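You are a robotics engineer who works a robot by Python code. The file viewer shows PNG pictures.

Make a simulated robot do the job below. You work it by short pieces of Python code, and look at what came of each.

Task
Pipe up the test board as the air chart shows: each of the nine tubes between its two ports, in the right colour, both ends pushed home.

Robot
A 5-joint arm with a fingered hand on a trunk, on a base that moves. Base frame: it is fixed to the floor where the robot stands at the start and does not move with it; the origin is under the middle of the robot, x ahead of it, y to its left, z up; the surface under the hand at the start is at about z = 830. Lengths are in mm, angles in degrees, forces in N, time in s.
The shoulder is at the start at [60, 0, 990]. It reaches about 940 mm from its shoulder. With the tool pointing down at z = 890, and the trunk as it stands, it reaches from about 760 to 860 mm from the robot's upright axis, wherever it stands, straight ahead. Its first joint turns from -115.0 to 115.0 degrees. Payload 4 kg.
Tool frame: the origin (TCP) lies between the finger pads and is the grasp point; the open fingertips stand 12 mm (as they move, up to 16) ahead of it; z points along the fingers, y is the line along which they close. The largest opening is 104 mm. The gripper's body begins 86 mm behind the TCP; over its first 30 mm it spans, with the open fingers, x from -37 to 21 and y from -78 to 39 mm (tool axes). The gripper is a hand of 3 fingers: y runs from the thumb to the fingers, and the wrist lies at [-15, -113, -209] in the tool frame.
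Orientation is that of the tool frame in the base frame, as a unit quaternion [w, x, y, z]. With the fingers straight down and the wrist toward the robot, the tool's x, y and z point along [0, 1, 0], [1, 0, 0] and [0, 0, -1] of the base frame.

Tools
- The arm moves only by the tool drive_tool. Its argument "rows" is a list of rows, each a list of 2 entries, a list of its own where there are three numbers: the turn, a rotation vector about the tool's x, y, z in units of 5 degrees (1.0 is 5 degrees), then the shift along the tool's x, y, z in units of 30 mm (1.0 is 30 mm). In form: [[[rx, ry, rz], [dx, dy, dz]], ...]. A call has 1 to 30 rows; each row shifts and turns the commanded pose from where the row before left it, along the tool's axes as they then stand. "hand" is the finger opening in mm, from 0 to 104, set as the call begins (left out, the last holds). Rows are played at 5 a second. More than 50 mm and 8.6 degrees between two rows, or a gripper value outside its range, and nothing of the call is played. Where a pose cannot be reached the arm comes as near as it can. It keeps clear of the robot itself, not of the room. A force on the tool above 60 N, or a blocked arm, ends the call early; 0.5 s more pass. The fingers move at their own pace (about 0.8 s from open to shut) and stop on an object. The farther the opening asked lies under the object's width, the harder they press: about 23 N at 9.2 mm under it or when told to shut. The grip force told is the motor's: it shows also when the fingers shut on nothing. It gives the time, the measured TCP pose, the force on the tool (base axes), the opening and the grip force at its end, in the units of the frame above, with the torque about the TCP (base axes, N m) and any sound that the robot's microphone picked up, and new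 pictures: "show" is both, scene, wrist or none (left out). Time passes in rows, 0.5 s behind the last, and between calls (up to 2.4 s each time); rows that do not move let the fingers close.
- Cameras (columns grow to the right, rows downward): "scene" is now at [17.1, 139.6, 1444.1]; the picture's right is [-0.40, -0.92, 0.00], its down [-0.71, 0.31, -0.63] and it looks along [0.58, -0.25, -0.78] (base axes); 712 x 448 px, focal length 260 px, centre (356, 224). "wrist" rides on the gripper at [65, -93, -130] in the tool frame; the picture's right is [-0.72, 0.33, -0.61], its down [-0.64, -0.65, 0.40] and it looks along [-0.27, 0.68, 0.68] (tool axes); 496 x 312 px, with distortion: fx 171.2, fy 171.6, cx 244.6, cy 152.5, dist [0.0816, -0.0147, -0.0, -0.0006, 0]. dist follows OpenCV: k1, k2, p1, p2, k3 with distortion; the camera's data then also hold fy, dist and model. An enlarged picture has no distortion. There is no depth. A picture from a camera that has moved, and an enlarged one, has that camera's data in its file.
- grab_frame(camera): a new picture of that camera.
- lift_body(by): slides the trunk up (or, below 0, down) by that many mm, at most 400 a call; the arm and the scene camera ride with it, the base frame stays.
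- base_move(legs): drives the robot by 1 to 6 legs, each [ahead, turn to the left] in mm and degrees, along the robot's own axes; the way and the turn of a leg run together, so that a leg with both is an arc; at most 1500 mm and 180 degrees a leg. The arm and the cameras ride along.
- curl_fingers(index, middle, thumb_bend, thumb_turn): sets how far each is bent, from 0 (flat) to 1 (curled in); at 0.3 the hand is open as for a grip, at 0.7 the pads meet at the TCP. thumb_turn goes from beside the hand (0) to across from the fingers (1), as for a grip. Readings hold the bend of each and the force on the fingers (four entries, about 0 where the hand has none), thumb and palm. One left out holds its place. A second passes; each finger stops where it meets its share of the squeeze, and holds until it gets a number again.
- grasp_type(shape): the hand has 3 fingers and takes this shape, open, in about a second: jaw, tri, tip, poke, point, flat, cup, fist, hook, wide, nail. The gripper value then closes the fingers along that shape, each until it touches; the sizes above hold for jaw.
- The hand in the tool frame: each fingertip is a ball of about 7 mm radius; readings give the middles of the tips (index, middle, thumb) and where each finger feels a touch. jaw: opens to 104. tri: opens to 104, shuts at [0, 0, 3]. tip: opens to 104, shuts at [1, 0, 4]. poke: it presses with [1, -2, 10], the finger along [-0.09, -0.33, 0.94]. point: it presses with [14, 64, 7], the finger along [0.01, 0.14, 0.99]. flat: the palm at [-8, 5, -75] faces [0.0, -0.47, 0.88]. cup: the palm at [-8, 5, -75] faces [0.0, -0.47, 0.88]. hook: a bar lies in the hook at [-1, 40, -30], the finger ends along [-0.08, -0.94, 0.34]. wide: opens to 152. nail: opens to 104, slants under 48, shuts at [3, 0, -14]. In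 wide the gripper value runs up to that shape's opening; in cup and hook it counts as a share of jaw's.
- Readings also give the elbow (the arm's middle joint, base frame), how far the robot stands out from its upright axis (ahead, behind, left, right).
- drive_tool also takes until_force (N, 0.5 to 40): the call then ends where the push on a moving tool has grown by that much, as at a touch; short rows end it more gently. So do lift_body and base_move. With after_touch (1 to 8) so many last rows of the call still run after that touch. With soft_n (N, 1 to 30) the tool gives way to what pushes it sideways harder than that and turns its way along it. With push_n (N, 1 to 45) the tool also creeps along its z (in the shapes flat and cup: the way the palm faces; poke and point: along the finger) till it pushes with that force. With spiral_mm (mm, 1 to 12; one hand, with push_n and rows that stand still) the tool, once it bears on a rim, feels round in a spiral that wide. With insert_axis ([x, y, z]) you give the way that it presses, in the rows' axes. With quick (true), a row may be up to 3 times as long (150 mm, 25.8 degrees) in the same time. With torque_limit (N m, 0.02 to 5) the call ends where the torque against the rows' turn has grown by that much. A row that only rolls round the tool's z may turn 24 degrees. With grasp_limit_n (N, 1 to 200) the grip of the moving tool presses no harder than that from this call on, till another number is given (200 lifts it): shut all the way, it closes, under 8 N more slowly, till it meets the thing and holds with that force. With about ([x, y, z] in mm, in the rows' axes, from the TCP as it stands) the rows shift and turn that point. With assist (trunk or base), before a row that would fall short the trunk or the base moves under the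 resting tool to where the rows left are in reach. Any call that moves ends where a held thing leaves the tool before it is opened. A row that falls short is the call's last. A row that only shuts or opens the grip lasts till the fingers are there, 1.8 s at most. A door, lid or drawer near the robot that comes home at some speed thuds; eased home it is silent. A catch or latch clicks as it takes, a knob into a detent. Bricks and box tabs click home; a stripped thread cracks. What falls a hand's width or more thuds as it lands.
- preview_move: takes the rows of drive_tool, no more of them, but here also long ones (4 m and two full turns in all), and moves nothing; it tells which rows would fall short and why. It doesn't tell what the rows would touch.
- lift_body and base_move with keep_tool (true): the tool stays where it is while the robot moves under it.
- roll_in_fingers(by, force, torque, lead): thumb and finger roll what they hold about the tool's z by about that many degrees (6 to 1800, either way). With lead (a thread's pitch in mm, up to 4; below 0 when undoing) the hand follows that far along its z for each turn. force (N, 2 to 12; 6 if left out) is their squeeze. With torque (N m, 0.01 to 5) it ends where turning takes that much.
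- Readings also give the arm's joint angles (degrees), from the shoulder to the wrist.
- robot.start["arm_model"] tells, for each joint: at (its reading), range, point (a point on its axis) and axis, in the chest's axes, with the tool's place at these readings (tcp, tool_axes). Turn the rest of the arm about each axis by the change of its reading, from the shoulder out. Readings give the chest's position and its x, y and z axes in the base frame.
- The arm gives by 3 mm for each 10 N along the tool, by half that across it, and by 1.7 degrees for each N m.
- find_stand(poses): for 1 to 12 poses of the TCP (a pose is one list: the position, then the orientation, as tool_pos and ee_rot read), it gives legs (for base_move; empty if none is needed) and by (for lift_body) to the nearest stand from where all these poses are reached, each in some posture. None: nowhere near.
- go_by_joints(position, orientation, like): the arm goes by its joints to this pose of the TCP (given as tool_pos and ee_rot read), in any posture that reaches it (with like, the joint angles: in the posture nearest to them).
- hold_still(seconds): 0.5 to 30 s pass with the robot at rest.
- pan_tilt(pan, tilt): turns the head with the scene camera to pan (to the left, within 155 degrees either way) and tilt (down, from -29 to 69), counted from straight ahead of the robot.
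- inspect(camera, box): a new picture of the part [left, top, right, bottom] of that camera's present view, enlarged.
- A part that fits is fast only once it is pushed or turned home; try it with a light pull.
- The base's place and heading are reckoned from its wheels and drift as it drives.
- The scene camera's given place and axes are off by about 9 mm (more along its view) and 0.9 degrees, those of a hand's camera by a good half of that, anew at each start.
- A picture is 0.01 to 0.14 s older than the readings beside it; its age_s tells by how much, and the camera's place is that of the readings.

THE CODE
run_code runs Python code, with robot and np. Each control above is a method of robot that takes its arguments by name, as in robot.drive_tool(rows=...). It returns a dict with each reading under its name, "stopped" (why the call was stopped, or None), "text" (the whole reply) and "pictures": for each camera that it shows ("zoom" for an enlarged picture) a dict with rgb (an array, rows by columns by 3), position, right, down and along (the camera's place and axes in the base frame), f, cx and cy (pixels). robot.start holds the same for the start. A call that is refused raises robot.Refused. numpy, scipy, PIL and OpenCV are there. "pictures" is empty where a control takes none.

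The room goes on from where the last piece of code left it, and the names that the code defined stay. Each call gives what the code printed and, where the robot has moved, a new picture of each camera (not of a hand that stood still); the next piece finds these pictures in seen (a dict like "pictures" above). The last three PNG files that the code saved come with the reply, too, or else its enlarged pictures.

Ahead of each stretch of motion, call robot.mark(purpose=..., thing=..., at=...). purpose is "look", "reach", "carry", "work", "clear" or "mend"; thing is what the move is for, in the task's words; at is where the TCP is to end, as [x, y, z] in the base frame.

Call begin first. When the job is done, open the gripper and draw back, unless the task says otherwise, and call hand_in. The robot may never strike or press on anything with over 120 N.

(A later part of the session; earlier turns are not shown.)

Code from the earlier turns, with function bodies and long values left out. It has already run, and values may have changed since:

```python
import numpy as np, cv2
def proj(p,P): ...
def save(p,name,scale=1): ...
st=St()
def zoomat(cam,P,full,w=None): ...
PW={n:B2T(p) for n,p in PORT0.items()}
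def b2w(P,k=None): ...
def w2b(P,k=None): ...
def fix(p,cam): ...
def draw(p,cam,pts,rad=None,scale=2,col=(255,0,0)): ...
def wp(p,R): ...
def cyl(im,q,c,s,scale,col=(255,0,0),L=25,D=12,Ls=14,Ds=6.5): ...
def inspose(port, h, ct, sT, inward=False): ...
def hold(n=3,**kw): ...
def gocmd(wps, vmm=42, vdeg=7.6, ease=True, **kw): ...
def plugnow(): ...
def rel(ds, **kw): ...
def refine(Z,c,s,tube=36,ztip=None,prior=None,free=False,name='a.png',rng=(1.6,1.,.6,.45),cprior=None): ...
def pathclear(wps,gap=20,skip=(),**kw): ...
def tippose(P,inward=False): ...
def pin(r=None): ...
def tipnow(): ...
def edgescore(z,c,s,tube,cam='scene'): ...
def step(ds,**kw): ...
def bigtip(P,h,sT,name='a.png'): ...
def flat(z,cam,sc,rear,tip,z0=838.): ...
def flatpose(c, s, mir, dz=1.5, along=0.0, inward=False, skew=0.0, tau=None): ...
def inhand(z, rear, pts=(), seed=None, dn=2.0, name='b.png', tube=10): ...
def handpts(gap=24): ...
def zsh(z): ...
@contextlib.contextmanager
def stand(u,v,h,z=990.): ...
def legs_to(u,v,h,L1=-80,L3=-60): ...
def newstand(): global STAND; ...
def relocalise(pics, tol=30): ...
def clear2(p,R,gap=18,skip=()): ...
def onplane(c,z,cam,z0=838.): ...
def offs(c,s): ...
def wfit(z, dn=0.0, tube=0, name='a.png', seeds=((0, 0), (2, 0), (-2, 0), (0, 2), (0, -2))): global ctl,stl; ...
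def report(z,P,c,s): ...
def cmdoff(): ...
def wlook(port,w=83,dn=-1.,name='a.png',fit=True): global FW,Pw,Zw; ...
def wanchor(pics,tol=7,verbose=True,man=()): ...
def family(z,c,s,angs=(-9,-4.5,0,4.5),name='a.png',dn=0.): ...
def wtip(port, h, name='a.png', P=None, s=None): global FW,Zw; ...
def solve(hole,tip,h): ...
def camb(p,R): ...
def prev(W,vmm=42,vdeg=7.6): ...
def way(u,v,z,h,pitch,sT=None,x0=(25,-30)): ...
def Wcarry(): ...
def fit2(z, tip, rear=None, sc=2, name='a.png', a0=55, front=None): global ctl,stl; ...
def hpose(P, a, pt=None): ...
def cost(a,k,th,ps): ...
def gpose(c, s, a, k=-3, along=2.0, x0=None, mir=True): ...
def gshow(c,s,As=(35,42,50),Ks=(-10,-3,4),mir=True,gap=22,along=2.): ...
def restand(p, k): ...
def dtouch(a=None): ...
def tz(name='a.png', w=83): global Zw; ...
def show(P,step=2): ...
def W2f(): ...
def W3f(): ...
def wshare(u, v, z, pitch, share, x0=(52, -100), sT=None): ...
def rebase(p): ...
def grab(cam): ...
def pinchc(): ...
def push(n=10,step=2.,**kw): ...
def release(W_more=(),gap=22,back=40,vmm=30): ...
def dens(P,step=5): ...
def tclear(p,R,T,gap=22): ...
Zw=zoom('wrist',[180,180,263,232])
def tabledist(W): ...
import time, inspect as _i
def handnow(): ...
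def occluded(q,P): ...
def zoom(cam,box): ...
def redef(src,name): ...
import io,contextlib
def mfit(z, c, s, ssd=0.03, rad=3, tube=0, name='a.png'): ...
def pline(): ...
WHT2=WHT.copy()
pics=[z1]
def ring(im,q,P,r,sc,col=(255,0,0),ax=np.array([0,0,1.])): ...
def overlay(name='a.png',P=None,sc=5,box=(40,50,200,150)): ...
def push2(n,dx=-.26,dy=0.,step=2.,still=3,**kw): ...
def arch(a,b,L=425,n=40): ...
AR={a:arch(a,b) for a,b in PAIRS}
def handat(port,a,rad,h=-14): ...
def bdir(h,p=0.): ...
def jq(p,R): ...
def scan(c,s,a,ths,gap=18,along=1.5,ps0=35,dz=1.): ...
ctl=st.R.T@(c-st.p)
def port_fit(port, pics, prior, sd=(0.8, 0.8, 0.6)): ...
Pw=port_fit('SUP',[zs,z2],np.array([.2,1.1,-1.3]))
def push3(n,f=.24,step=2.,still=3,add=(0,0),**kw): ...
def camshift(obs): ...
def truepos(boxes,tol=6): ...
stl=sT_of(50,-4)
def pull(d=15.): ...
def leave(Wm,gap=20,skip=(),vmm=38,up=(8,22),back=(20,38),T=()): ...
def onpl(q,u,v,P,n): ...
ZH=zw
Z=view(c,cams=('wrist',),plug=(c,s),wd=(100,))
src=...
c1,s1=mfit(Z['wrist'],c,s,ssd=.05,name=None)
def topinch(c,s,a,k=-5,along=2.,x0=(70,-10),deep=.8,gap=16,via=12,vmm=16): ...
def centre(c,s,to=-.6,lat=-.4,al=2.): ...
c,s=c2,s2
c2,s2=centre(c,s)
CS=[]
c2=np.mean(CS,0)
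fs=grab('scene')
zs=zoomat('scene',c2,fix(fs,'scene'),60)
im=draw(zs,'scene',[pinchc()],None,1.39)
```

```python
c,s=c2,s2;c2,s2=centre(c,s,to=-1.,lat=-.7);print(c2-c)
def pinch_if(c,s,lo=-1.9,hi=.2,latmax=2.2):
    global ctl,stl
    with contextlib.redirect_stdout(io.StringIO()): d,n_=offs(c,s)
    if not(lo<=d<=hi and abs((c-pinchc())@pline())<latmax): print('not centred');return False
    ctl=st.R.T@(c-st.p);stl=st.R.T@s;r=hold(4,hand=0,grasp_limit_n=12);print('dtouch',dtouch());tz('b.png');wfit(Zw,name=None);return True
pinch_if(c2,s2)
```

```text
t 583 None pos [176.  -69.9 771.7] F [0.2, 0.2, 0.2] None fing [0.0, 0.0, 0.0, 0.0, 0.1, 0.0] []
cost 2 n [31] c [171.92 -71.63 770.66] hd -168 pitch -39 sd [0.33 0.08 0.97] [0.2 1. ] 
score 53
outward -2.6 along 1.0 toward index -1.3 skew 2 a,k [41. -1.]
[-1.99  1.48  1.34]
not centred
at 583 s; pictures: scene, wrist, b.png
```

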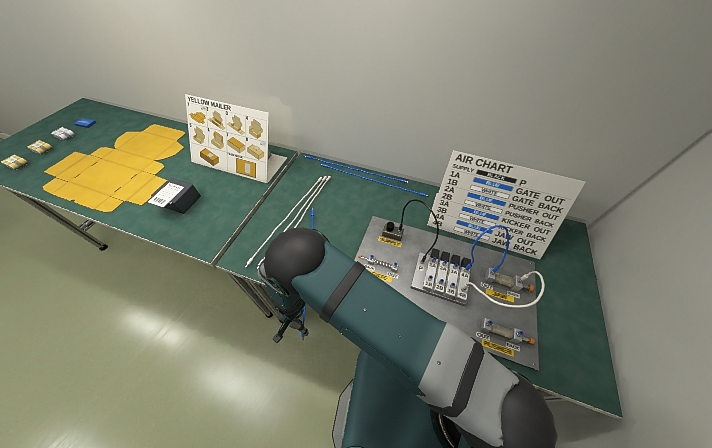

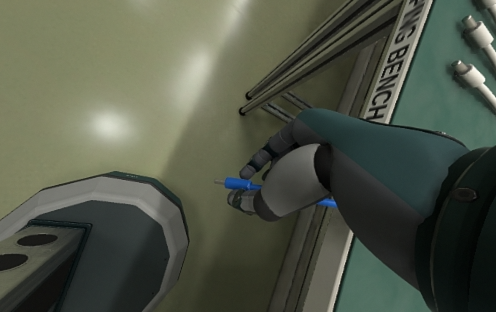

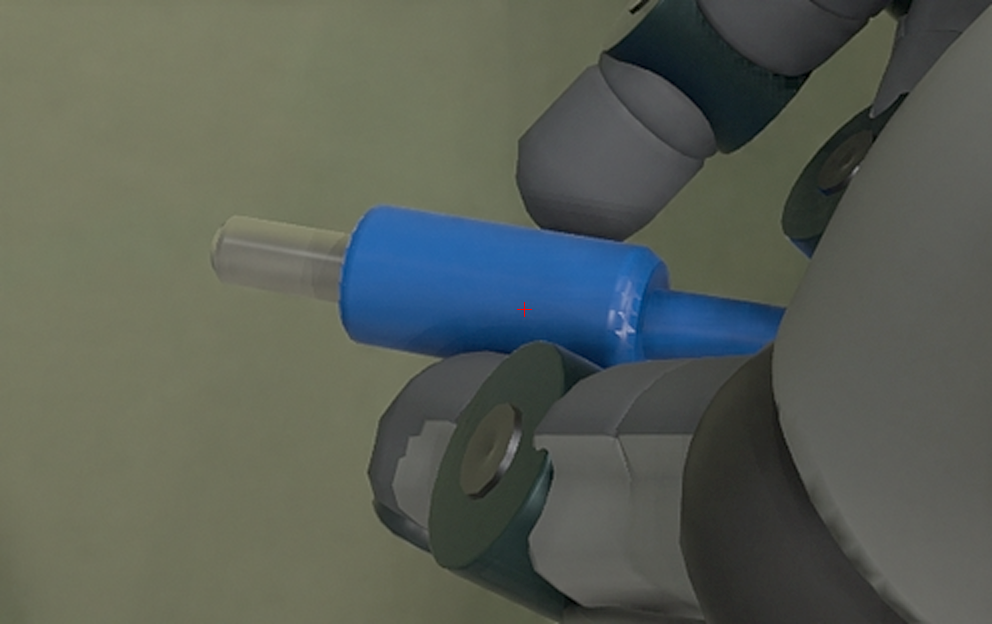

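```python
c,s=c2,s2;c2,s2=centre(c,s,to=-1.2,lat=-1.,al=1.5);print(c2-c)
pinch_if(c2,s2,lo=-2.3)
```

```text
t 584 None pos [175.2 -69.3 772.4] F [0.3, 0.4, 0.3] None fing [0.0, 0.0, 0.1, 0.0, 0.0, 0.0] []
cost 4 n [34] c [171.64 -71.21 771.05] hd -167 pitch -39 sd [0.35 0.08 1.05] [0.2 1. ] 
score 52
outward -2.0 along 0.9 toward index -1.1 skew 2 a,k [41. -2.]
[-0.28  0.43  0.38]
t 586 None gap 8.5 grip 10.6 [8.6, 0.1, 0.1, 0.0, 9.1, 0.0] [[1.2, 10.1, 4.0], [-9.4, -3.8, -53.3], [-0.5, -10.6, 2.6]] [[1.9, 5.4, 2.0], None, [1.0, -4.9, 1.3]] [0.12, 0.05, 0.05]
dtouch -3.0
cost 8 n [30] c [171.89 -68.67 769.37] hd -167 pitch -36 sd [0.28 0.06 0.77] [0.3 1.9] 
outward -2.1 along 1.4 toward index 2.1 skew 2 a,k [42. -4.]
at 586 s; pictures: scene, wrist, b.png
```

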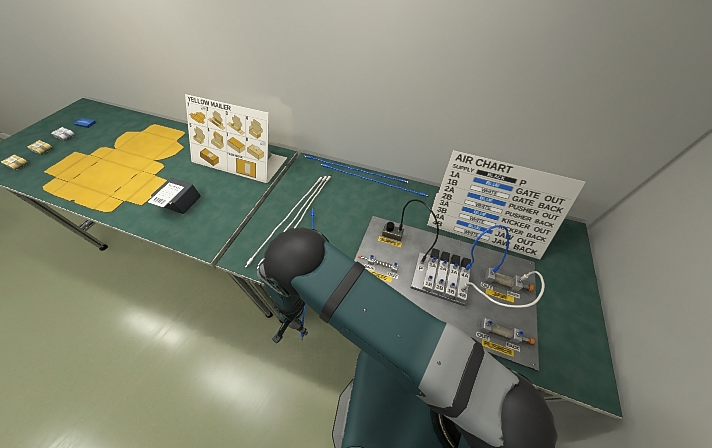

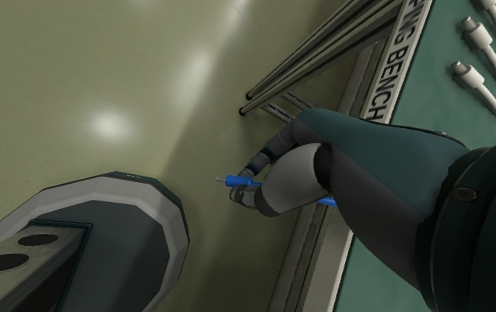

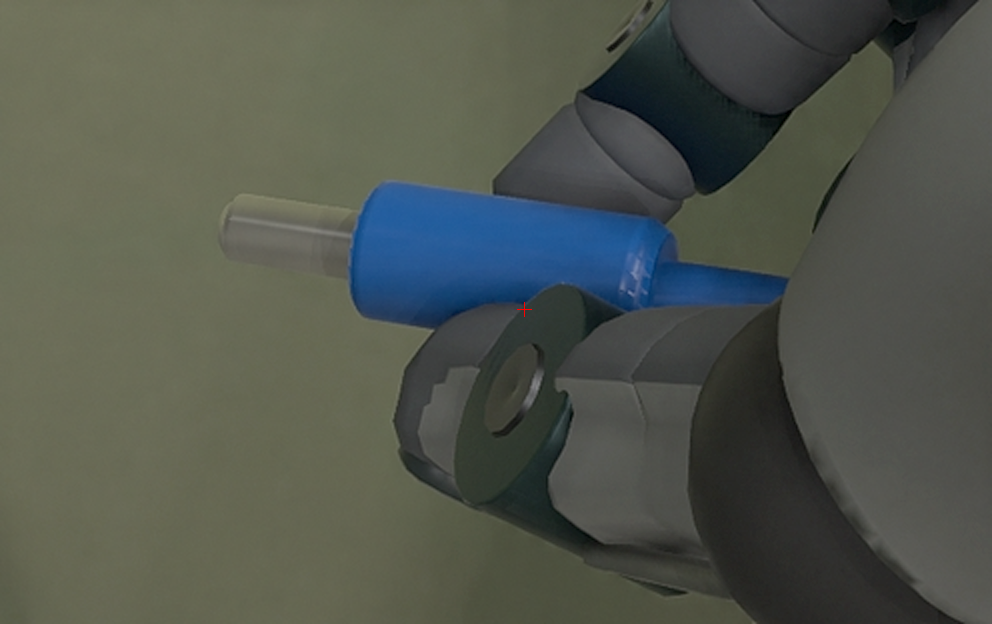

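```python
with contextlib.redirect_stdout(io.StringIO()): d,n_=offs(c2,s2)
robot.mark(purpose='mend',thing='pinch on the blue plug',at=(st.p-1.5*n_).tolist())
r=rel([[0,0,0],[0,0,0],-1.6*n_-.4*pline(),[0,0,0],[0,0,0]],hand=15);tz('b.png');c,s=mfit(Zw,c2,s2,ssd=.02,name=None)
pinch_if(c,s,lo=-1.3,hi=-.1,latmax=1.6)
```

```text
t 588 None pos [175.2 -68.9 773.4] F [0.7, -0.1, -1.3] [-0.01, 0.07, 0.23] fing [0.0, 0.1, 0.0, 0.1, 0.0, 0.0] []
cost 7 n [32] c [173.18 -71.84 770.03] hd -167 pitch -39 sd [0.38 0.09 1.15] [0.3 1. ] 
score 47
outward 0.6 along 1.4 toward index -0.1 skew -1 a,k [40. -2.]
not centred
at 588 s; pictures: scene, wrist, b.png
```

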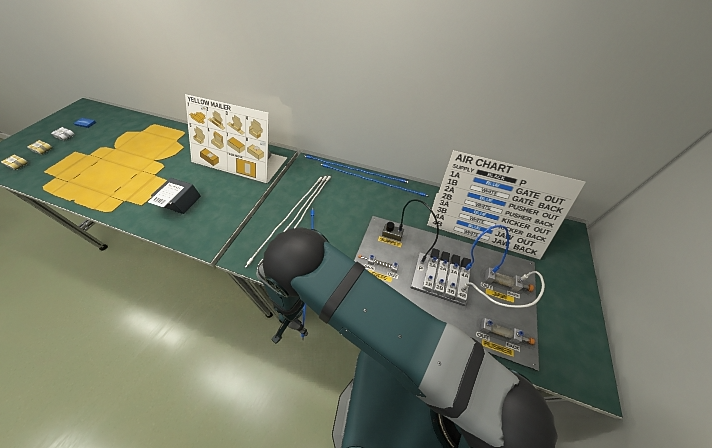

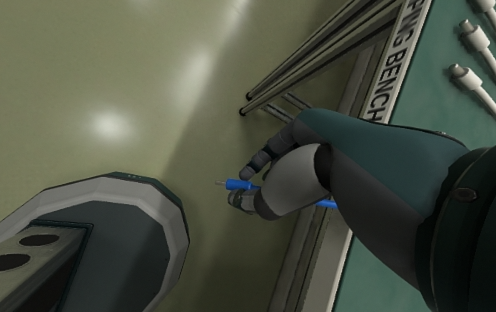

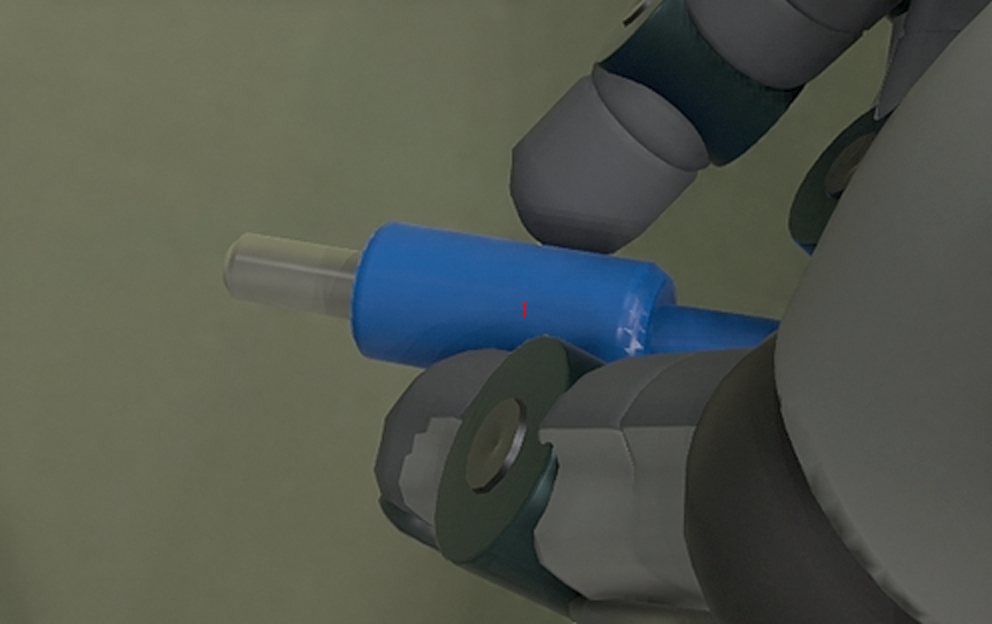

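```python
pinch_if(c,s,lo=-1.3,hi=1,latmax=1.6)
```

```text
t 589 None gap 6.0 grip 11.8 [11.8, 0.0, 0.1, 0.0, 11.7, 0.0] [[1.2, 10.3, 3.5], [-8.7, -3.2, -54.1], [0.1, -11.6, 2.7]] [[1.0, 4.9, 3.7], None, [0.0, -5.5, 3.3]] [0.0, -0.24, 0.23]
dtouch 1.1
cost 2 n [30] c [172.96 -71.29 770.7 ] hd -165 pitch -38 sd [0.24 0.06 0.62] [0.2 1.6] 
outward 0.2 along 0.6 toward index -0.1 skew 0 a,k [40. -3.]
at 589 s; pictures: scene, wrist, b.png
```

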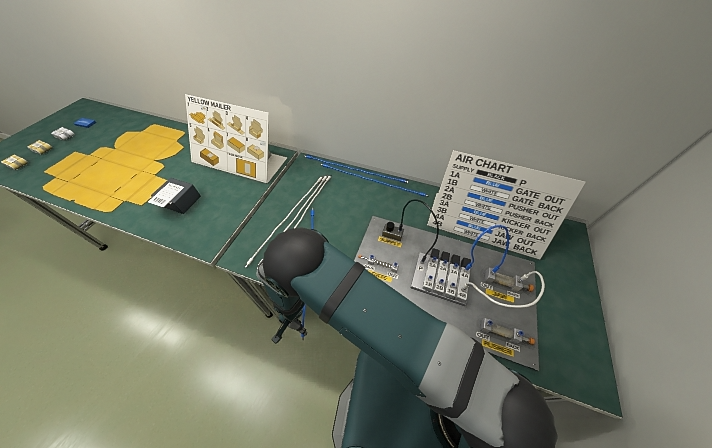

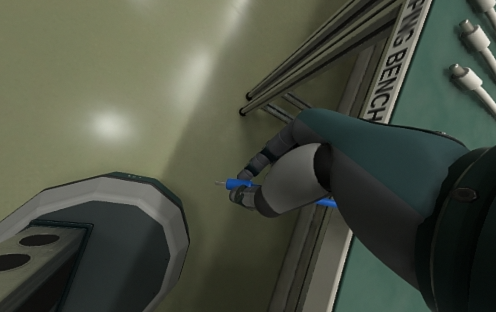

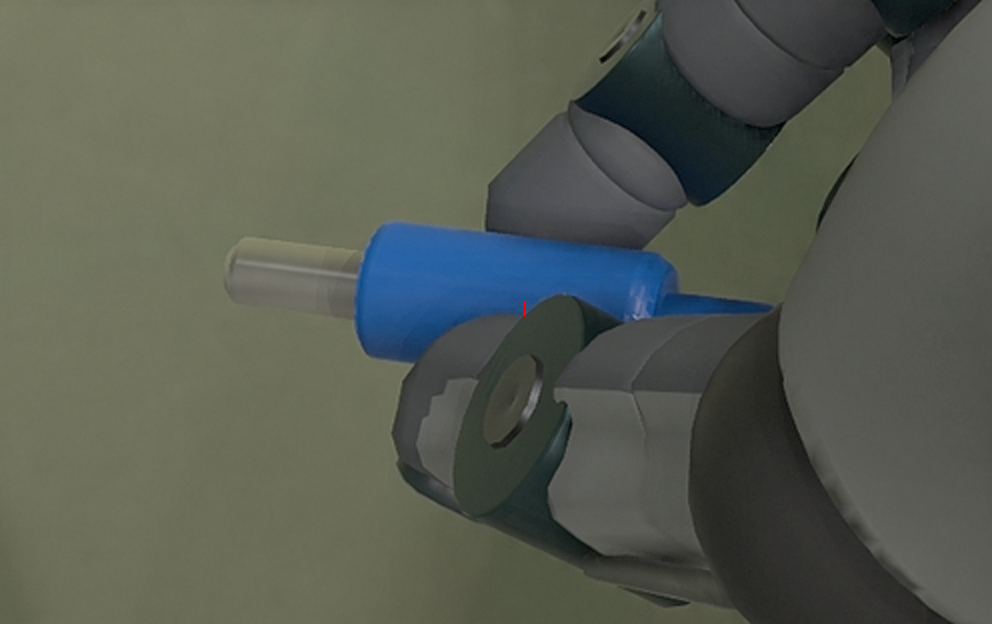

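```python
W=[way(188,-95,850,200,-38,x0=(85,0)),way(275,-180,950,213,-36,x0=(90,-30)),way(372,-300,1005,232,-46,x0=(80,-70)),way(462,-410,1008,250,-64,x0=(55,-80))]
p,R=inspose('2A',36,ctl,stl);W.append(wp(p,R));print([w[3:].round() for w in W])
P=pathclear(W,12,vmm=32,vdeg=5);show(P);print([tclear(a,b,AR['P'],12)[0] for a,b in P[-10:]],[tclear(a,b,WHT2,12)[0] for a,b in P[-10:]])
```

```text
[array([86.,  1.]), array([ 89., -23.]), array([ 79., -61.]), array([ 55., -76.]), array([ 36., -52.])]
n 28 all ok False qmin [-68.  20.   0. 100.   0. -60. -76.] qmax [  1.  66.   0. 148.   0.  21.   2.]
[47.0, 50.8, 55.5, 63.6, 66.1, 72.8, 83.9, 93.3, 92.8, 87.6, 91.0, 98.6, 101.9, 102.4, 107.5, 116.1, 105.4, 97.9, 95.3, 94.3, 89.6, 84.8, 79.3, 74.2, 68.6, 62.6, 58.0, 55.5]
   [181. -82. 790.] True [-68.  66. 100.   9.   2.] tube dir 20 pitch -38  y-share 0.69 47.0
   [188. -95. 851.] True [-67.  56. 108.  12.   1.] tube dir 20 pitch -38  y-share 0.68 55.5
   [ 215. -124.  898.] True [-63.  48. 114.  16.  -6.] tube dir 24 pitch -37  y-share 0.66 66.1
   [ 253. -158.  934.] True [-57.  42. 118.  20. -17.] tube dir 30 pitch -36  y-share 0.63 83.9
   [ 291. -199.  962.] True [-50.  36. 122.  21. -29.] tube dir 36 pitch -36  y-share 0.63 92.8
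   [ 327. -242.  989.] True [-43.  29. 128.  19. -45.] tube dir 44 pitch -39  y-share 0.63 91.0
   [ 364. -290. 1004.] True [-34.  23. 135.  12. -59.] tube dir 51 pitch -45  y-share 0.60 101.9
   [ 402. -339. 1007.] True [-25.  21. 141.   1. -68.] tube dir 55 pitch -52  y-share 0.51 107.5
   [ 434. -379. 1008.] True [-17.  21. 145. -12. -74.] tube dir 62 pitch -59  y-share 0.34 105.4
   [ 463. -411. 1008.] False [-10.  23. 148. -26. -76.] tube dir 70 pitch -64  y-share 0.09 95.3
   [ 487. -434. 1002.] False [ -6.  27. 148. -37. -73.] tube dir 75 pitch -70  y-share -0.12 89.6
   [ 504. -449.  992.] True [ -3.  32. 147. -46. -67.] tube dir 76 pitch -76  y-share -0.26 79.3
   [ 516. -459.  979.] True [ -1.  37. 145. -53. -60.] tube dir 76 pitch -82  y-share -0.38 68.6
   [ 525. -464.  969.] True [  0.  41. 144. -59. -53.] tube dir 75 pitch -89  y-share -0.46 58.0
   [ 527. -464.  967.] True [  1.  42. 143. -60. -51.] tube dir -12 pitch -90  y-share 0.85 55.5
[39, 26, 17, 9, 1, -5, -4, -3, -2, -2] [118, 107, 99, 93, 89, 86, 83, 79, 77, 76]
at 589 s; pictures: none, as the robot has not moved
```

```python
W=[way(188,-95,850,200,-38,x0=(85,0)),way(275,-180,945,213,-36,x0=(90,-30)),way(372,-300,990,232,-46,x0=(80,-70)),way(462,-415,985,250,-64,x0=(55,-80))]
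p,R=inspose('2A',30,ctl,stl);W.append(wp(p,R))
P=pathclear(W,12,vmm=32,vdeg=5)
robot.mark(purpose='carry',thing='blue tube end to 2A',at=p.tolist())
r=gocmd(W,vmm=32,vdeg=5);pin();tz('b.png');wfit(Zw,name=None)
save(zoom('scene',[290,160,490,286]),'a.png',2)
```

```text
n 28 all ok False qmin [-68.  24.   0. 100.   0. -60. -76.] qmax [  1.  66.   0. 147.   0.  21.   2.]
[47.0, 50.8, 55.3, 63.0, 64.9, 70.8, 81.0, 89.0, 87.6, 80.0, 81.3, 86.9, 87.4, 86.9, 91.3, 98.0, 86.1, 76.0, 72.0, 71.1, 69.3, 65.2, 62.1, 59.5, 56.4, 53.9, 51.2, 49.6]
n 28 all ok False qmin [-68.  24.   0. 100.   0. -60. -76.] qmax [  1.  66.   0. 147.   0.  21.   2.]
Traceback (most recent call last):
  File "code379", line 5, in <module>
    r=gocmd(W,vmm=32,vdeg=5);pin();tz('b.png');wfit(Zw,name=None)
  File "code33", line 7, in gocmd
    check(P);st.p,st.R=pm,Rm;raise RuntimeError('path out of reach')
                             ^^^^^^^^^^^^^^^^^^^^^^^^^^^^^^^^^^^^^^^
RuntimeError: path out of reach
at 589 s; pictures: none, as the robot has not moved
```

```python
W[3]=way(474,-415,980,250,-64,x0=(55,-80))
P=pathclear(W,12,vmm=32,vdeg=5)
r=gocmd(W,vmm=32,vdeg=5);pin();tz('b.png');wfit(Zw,name=None)
save(zoom('scene',[290,160,490,286]),'a.png',2)
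```

```text
n 28 all ok True qmin [-68.  25.   0. 100.   0. -60. -77.] qmax [  1.  66.   0. 145.   0.  21.   2.]
[47.0, 50.8, 55.4, 63.0, 65.0, 70.9, 81.1, 89.1, 87.5, 80.2, 81.7, 87.3, 87.4, 86.8, 91.3, 95.4, 83.5, 73.5, 69.6, 64.8, 61.8, 59.3, 57.7, 56.5, 54.6, 53.0, 50.7, 49.6]
t 596 stop None pos [ 487.4 -480.9  963.3] err [-2.4  -1.84  2.5 ] rot err 0.3 F [0.0, 0.8, -0.5] gap 5.8 grip 12.3
t 595.5 F 11.7 11.5 tips [0.8 8.7 3.5] [  0.6 -11.6   3.3] dist 20.3 axis pt [ 0.64 -0.38  4.03] bias [-0.11  0.14  0.85]
cost 7 n [34] c [ 487.65 -482.74  958.23] hd -161 pitch -85 sd [0.63 0.12 0.28] [1.4 0.2] 
outward 0.1 along 1.9 toward index 0.1 skew -7 a,k [42. -8.]
at 598 s; pictures: scene, wrist, b.png, a.png
```

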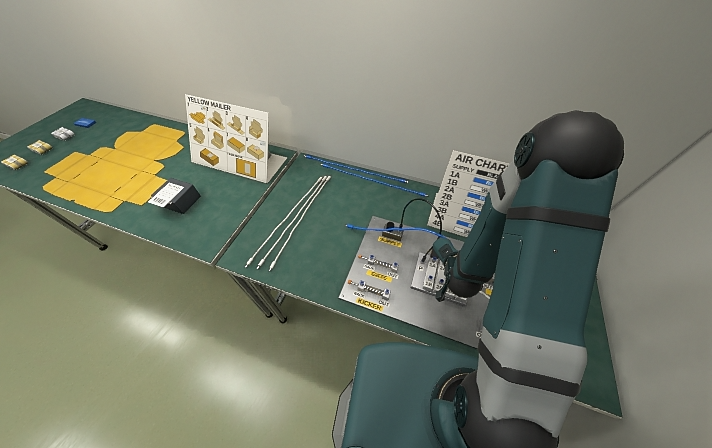

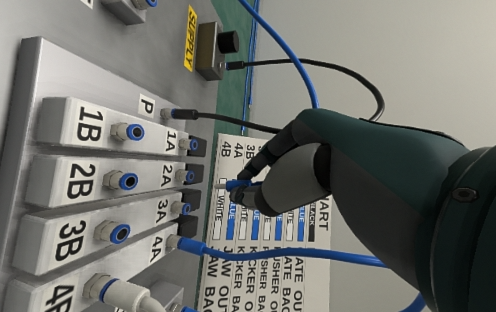

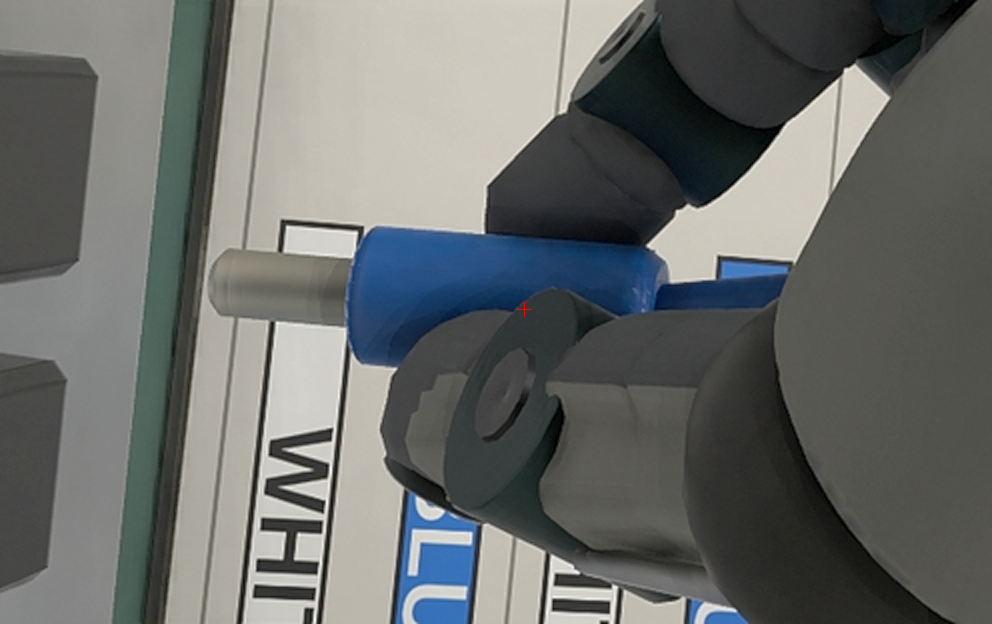

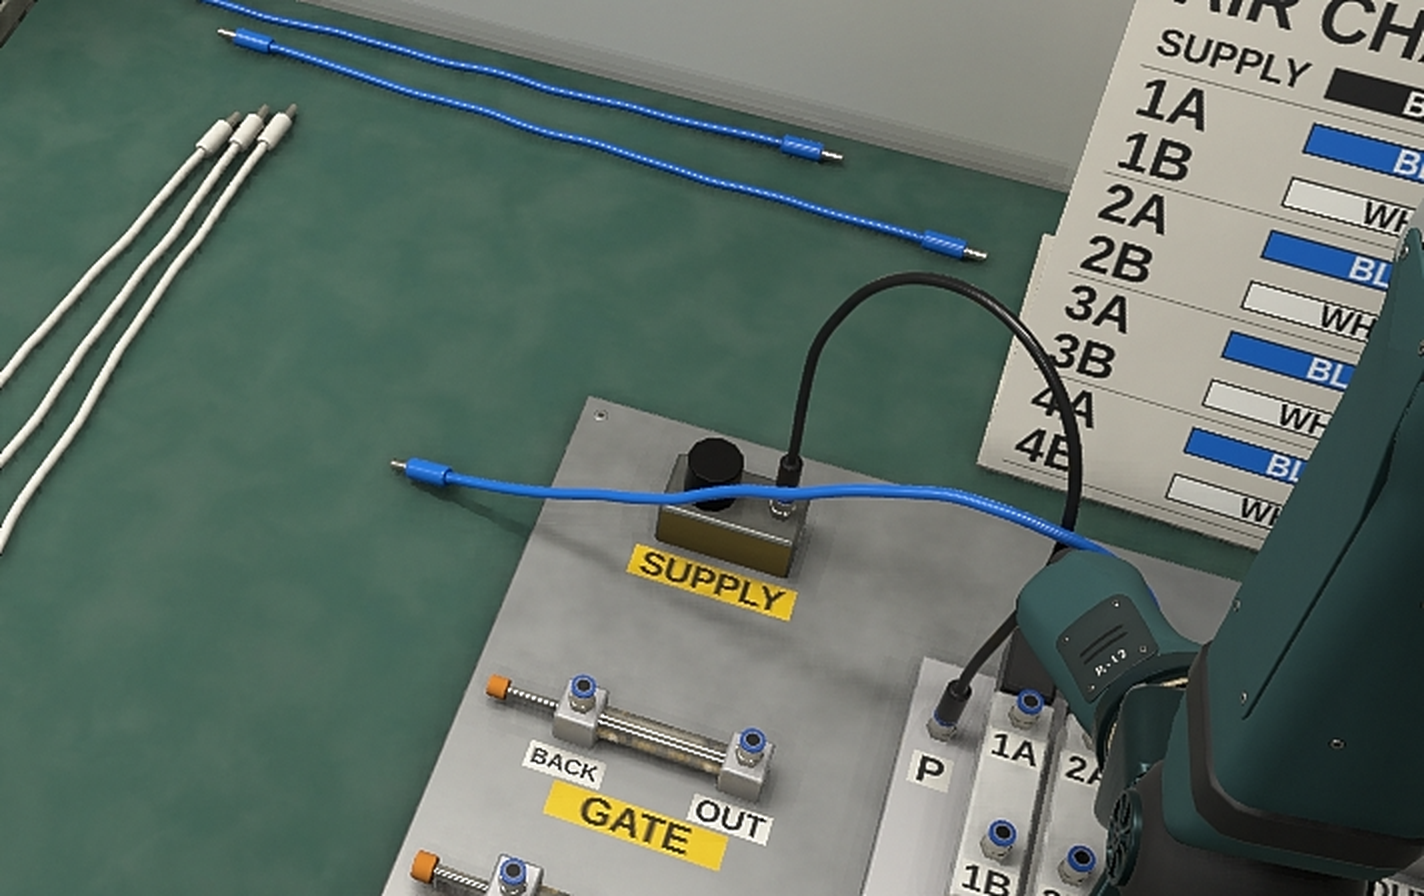

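```python
def lower(port,boxes,h=3.2):
    global Pw,pics
    pics=[zoom('wrist',b) for b in boxes];Pw=wanchor(pics)(port);print('offset',Pw-w2b(PW[port]))
    p,R=tippose(Pw+[0,0,h]);e=st.p-st.cmd[0] if st.cmd is not None else np.zeros(3)
    r=gocmd([wp(p-.5*e*[1,1,0],R)],vmm=14,vdeg=3);tz('b.png');wfit(Zw,name=None);overlay(sc=8);print('tip-hole',tipnow()-Pw,plugnow()[1])
tz('b.png');wfit(Zw,name=None)
lower('2A',[[90,115,220,197],[90,165,220,247]])
```

```text
cost 15 n [27] c [ 487.13 -483.36  958.14] hd -117 pitch -81 sd [0.65 0.14 0.33] [1.4 0.4] 
outward 0.0 along 2.1 toward index -0.7 skew -11 a,k [ 37. -12.]
anchor [('2B', 0.04), ('2A', 0.03), ('1A', 0.01), ('1B', 0.04), ('3B', 0.01), ('3A', 0.02), ('2B', 0.02), ('2A', 0.06)] [ 0.29  0.62 -0.34  0.19  0.09  0.21] sd [0.16 0.15 0.16]
offset [ 0.2   0.84 -0.35]
t 605 stop None pos [ 488.6 -479.8  937.5] err [-3.02 -2.43  2.05] rot err 0.7 F [-0.2, 0.2, 0.2] gap 5.4 grip 12.3
cost 3 n [33] c [ 489.3  -481.8   933.44] hd -18 pitch -84 sd [0.64 0.16 0.24] [0.8 0.6] 
outward 0.3 along 0.8 toward index -0.5 skew -3 a,k [32. -9.]
px/mm x [ 19. -12.] y [ -5. -44.] z [41. -1.] hole at [329. 817.]
tip-hole [ 1.63 -2.66  6.79] [ 0.1  -0.03 -0.99]
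at 605 s; pictures: scene, wrist, b.png, a.png
```

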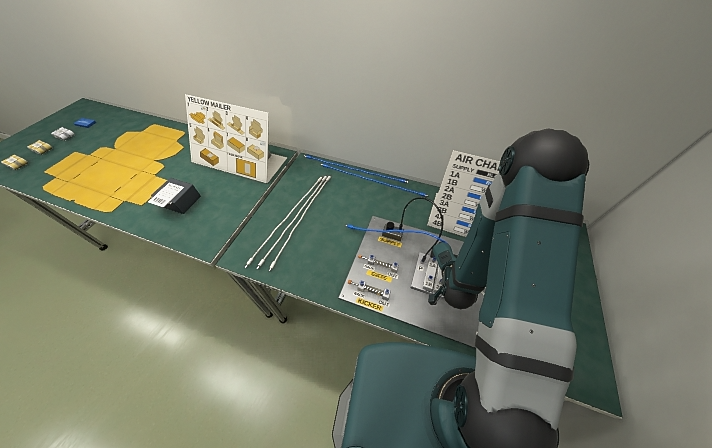

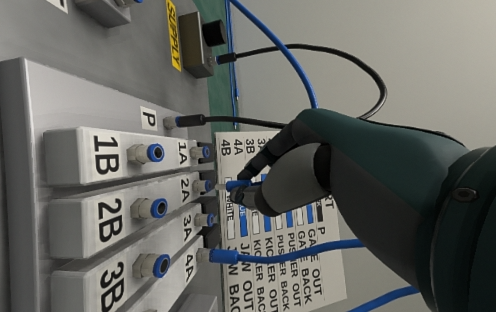

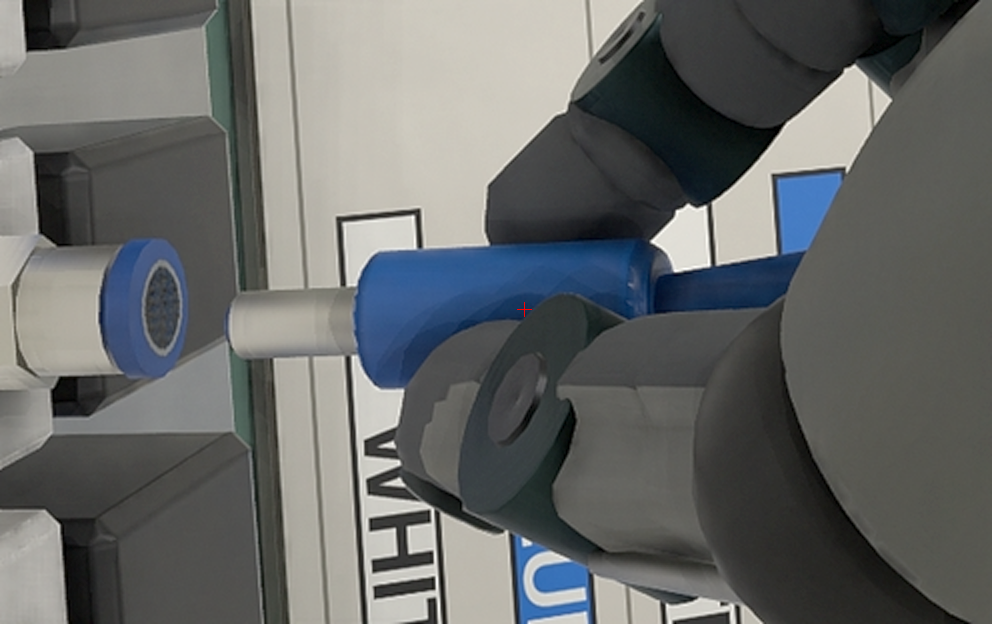

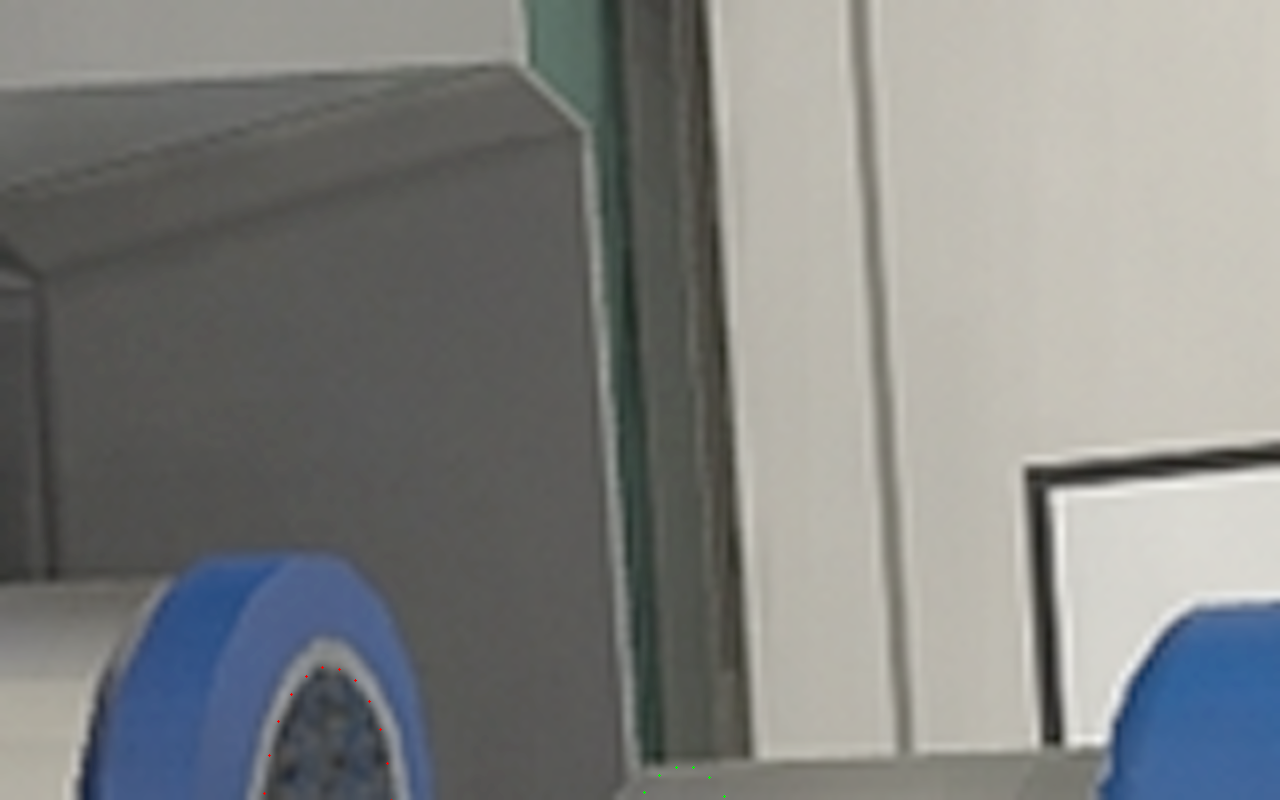

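```python
def overlay(name='a.png',P=None,sc=8):
    P=Pw if P is None else P;q=dict(fix(Zw,'wrist'));u=np.array(proj(q,tipnow()));x0=int(max(u[0]-65,0));y0=int(np.clip(u[1]-48,0,312-96));x1,y1=x0+140,y0+96
    im=cv2.resize(Zw['rgb'][y0:y1,x0:x1],None,fx=sc,fy=sc,interpolation=cv2.INTER_CUBIC);im=(255*(im/255.)**.7).astype(np.uint8);q['cx']-=x0;q['cy']-=y0
    for P_,r_,col,ax in ((P,3.3,(255,0,0),np.array([0,0,1.])),(tipnow()-plugnow()[1]*.8,3,(0,255,0),plugnow()[1])):
        e1=np.cross(ax,[1,.1,.1]);e1/=np.linalg.norm(e1);e2=np.cross(ax,e1)
        for t in np.linspace(0,2*np.pi,20,endpoint=False):
            u=(np.array(proj(q,P_+r_*(np.cos(t)*e1+np.sin(t)*e2)))+.5)*sc-.5;cv2.circle(im,(int(round(u[0])),int(round(u[1]))),2,col,-1)
    save(dict(rgb=im),name,1)
    J=np.array([proj(q,P+d)-proj(q,P) for d in np.eye(3)]).T*sc;print('px/mm x',J[:,0].round(),'y',J[:,1].round(),'z',J[:,2].round(),'hole at',((np.array(proj(q,P))+.5)*sc).round())
def again(h=3.,gain=.8):
    tz('b.png');wfit(Zw,name=None,seeds=((0,0),(0,1.5),(0,-1.5)));p,R=tippose(Pw+[0,0,h]);e=st.p-st.cmd[0] if st.cmd is not None else np.zeros(3)
    r=gocmd([wp(p-gain*e,R)],vmm=14,vdeg=3);tz('b.png');wfit(Zw,name=None,seeds=((0,0),(0,1.5),(0,-1.5)));overlay();print('tip-hole',tipnow()-Pw,plugnow()[1])
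again(gain=.5)
```

```text
cost 2 n [34] c [ 489.23 -481.83  933.5 ] hd -20 pitch -84 sd [0.65 0.16 0.24] [0.8 0.6] 
outward 0.3 along 0.8 toward index -0.5 skew -3 a,k [32. -9.]
t 611 stop None pos [ 488.8 -479.   935.5] err [-2.9  -2.09  2.6 ] rot err 0.3 F [-0.7, -0.4, -0.7] gap 5.4 grip 12.0
cost 3 n [34] c [ 488.99 -480.96  931.37] hd -47 pitch -89 sd [0.64 0.18 0.3 ] [0.9 0.3] 
outward 0.4 along 0.8 toward index -0.6 skew -3 a,k [31. -9.]
px/mm x [ 21. -14.] y [ -7. -43.] z [39. -2.] hole at [369. 332.]
tip-hole [-1.15 -1.18  4.57] [ 0.01 -0.01 -1.  ]
at 611 s; pictures: scene, wrist, b.png, a.png
```

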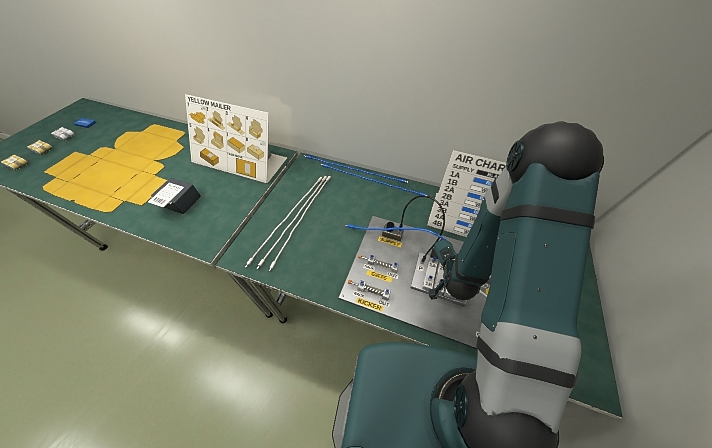

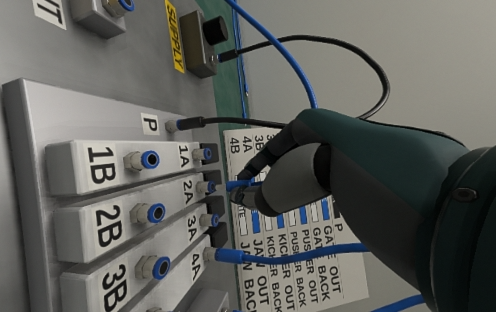

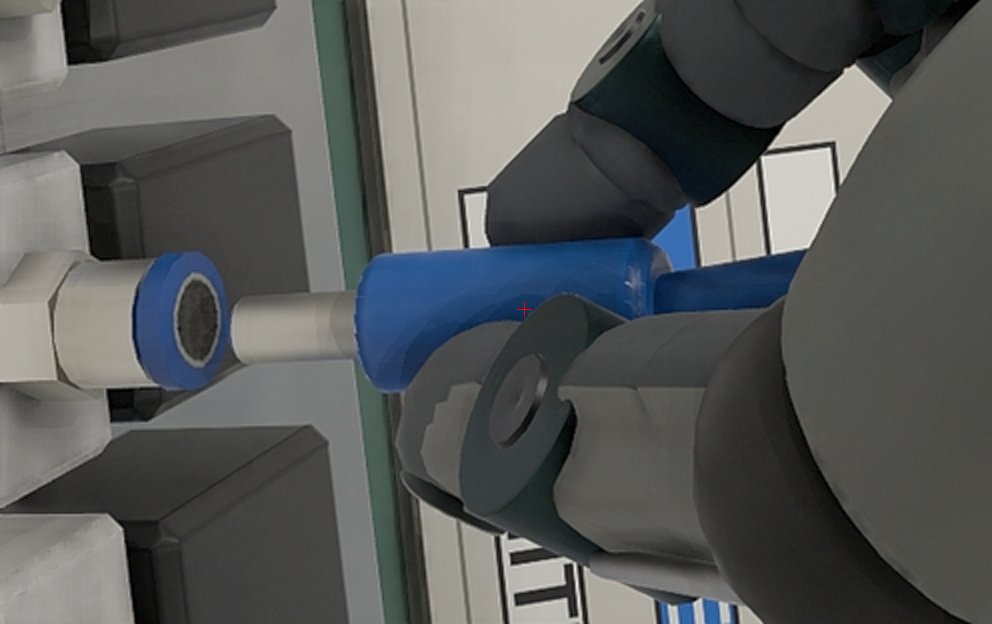

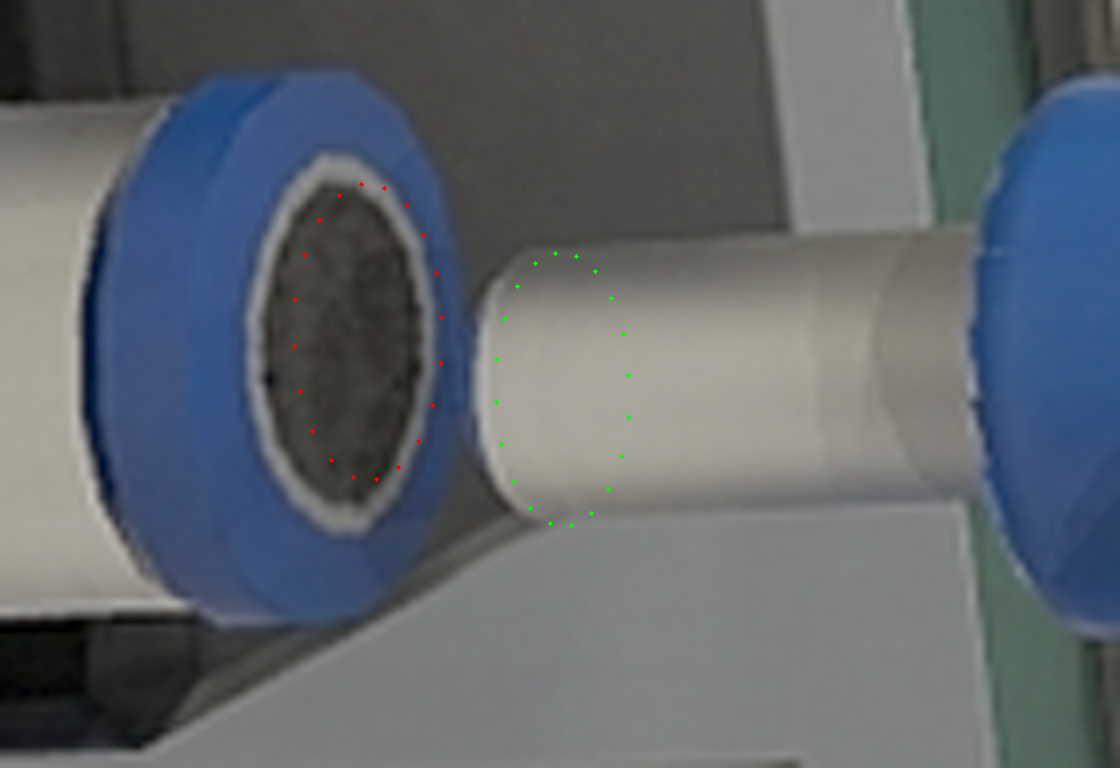

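```python
def enter(port,boxes,depth=3.5,bias=(0,0),dry=False):
    global Pw
    if boxes: Pw=wanchor([zoom('wrist',b) for b in boxes])(port)
    e=tipnow()-Pw+[bias[0],bias[1],0];print('tip-hole',e)
    if dry or np.hypot(e[0],e[1])>3.5: return
    n=int(np.ceil((e[2]+depth)/2));dz=(e[2]+depth)/n
    r=rel([[-e[0],-e[1],0],[0,0,0]]+[[0,0,-dz]]*n+[[0,0,0]]*3);tz('b.png');overlay();print(tipnow()-Pw);pin()
robot.mark(purpose='work',thing='blue tube end into 2A',at=(st.p+[1,1,-18]).tolist())
enter('2A',[[120,135,230,204],[120,200,250,282]])
```

```text
anchor [('2A', 0.1), ('1B', 0.03), ('1A', 0.04), ('3B', 0.03), ('3A', 0.09), ('2B', 0.02)] [-0.5   0.74 -0.71  0.12  0.04  0.16] sd [0.17 0.11 0.15]
tip-hole [-0.43 -1.16  4.94]
t 613 None pos [ 488.9 -477.1  927.4] F [-1.0, -0.3, 1.7] [-0.46, -0.36, 1.17] fing [11.8, 0.0, 0.0, 0.0, 11.8, 0.0] []
px/mm x [ 20. -14.] y [ -7. -43.] z [40. -2.] hole at [669. 414.]
[-0.3   0.77 -3.16]
t 613.1 F 11.8 11.8 tips [1.  9.7 4.4] [ -0.6 -10.5   2.9] dist 20.3 axis pt [-1.73 -0.71  3.52] bias [-2.05 -0.01 -0.05]
at 613 s; pictures: scene, wrist, b.png, a.png
```

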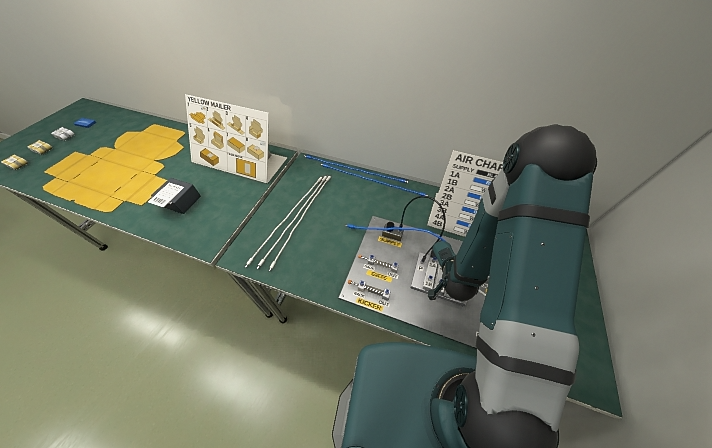

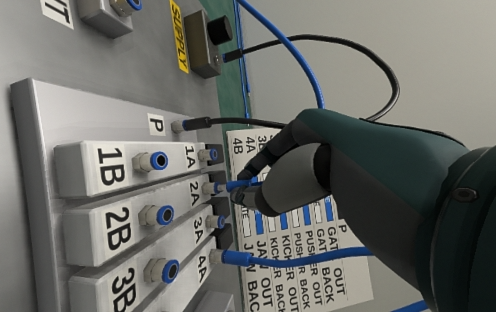

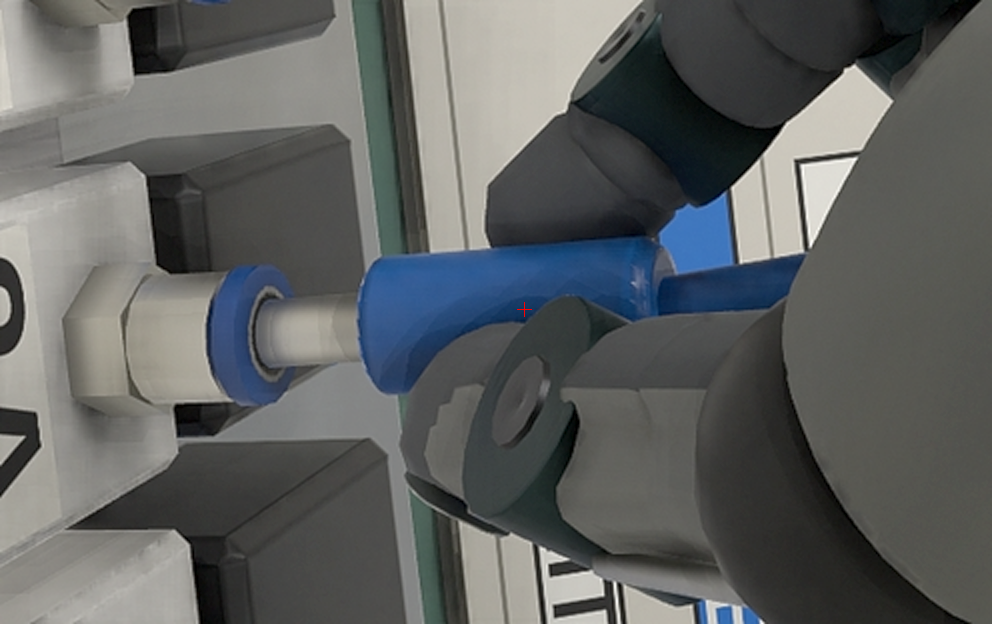

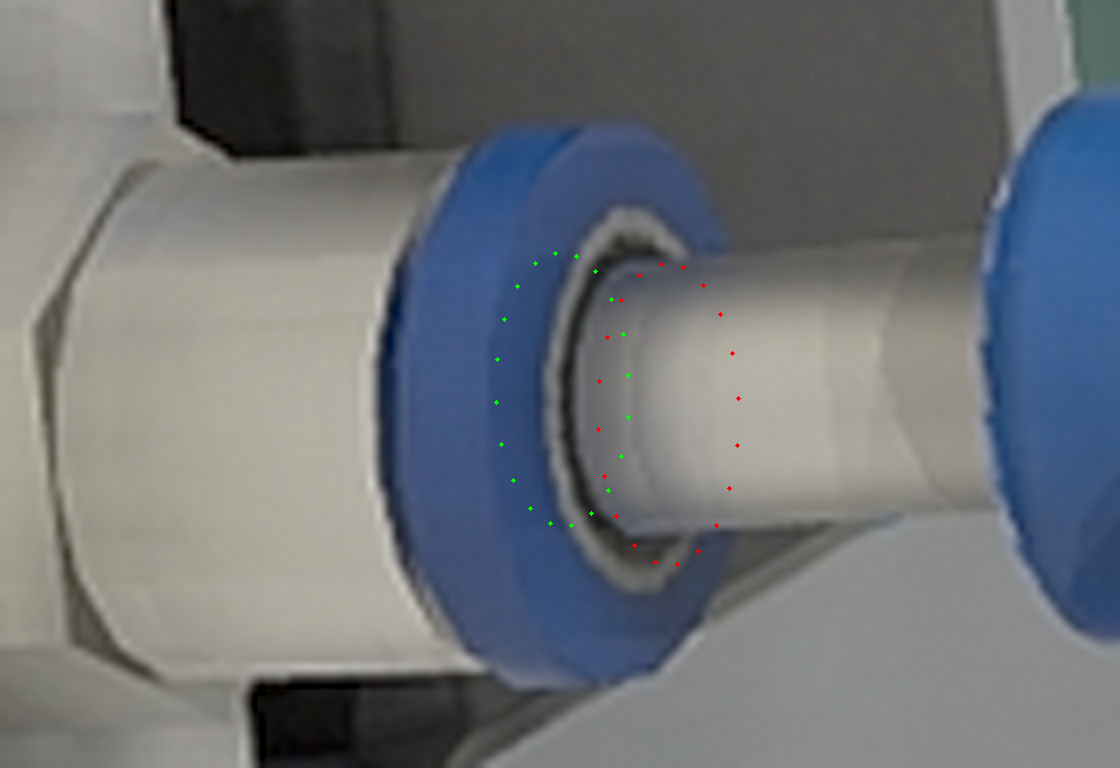

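```python
def home(first=7,f=.2,more=3):
    ok=push3(first,f=f,hand=0,grasp_limit_n=22)
    for i in range(more):
        F=np.array(st.r['mean force'])
        if ok or np.hypot(F[0],F[1])>3.5 or F[2]>19.5: break
        ok=push3(3 if i==0 else 2,f=.1,add=tuple(F[:2]*.1))
    tz('b.png');pin();print('snap' if ok else 'NO SNAP');return ok
ok=home()
```

```text
t 615 None pos [ 487.6 -478.1  917.8] F [0.9, 1.9, 10.2] [0.75, 2.28, 10.24] fing [22.6, 0.0, 0.1, 0.0, 21.2, 0.0] ['heard: snap']
t 615.2 F 22.6 21.2 tips [1.  9.7 4.4] [ -3.  -10.    1.4] dist 20.3 axis pt [-0.45  0.47  4.37] bias [ 0.21 -0.46  1.15]
snap
at 615 s; pictures: scene, wrist, b.png
```

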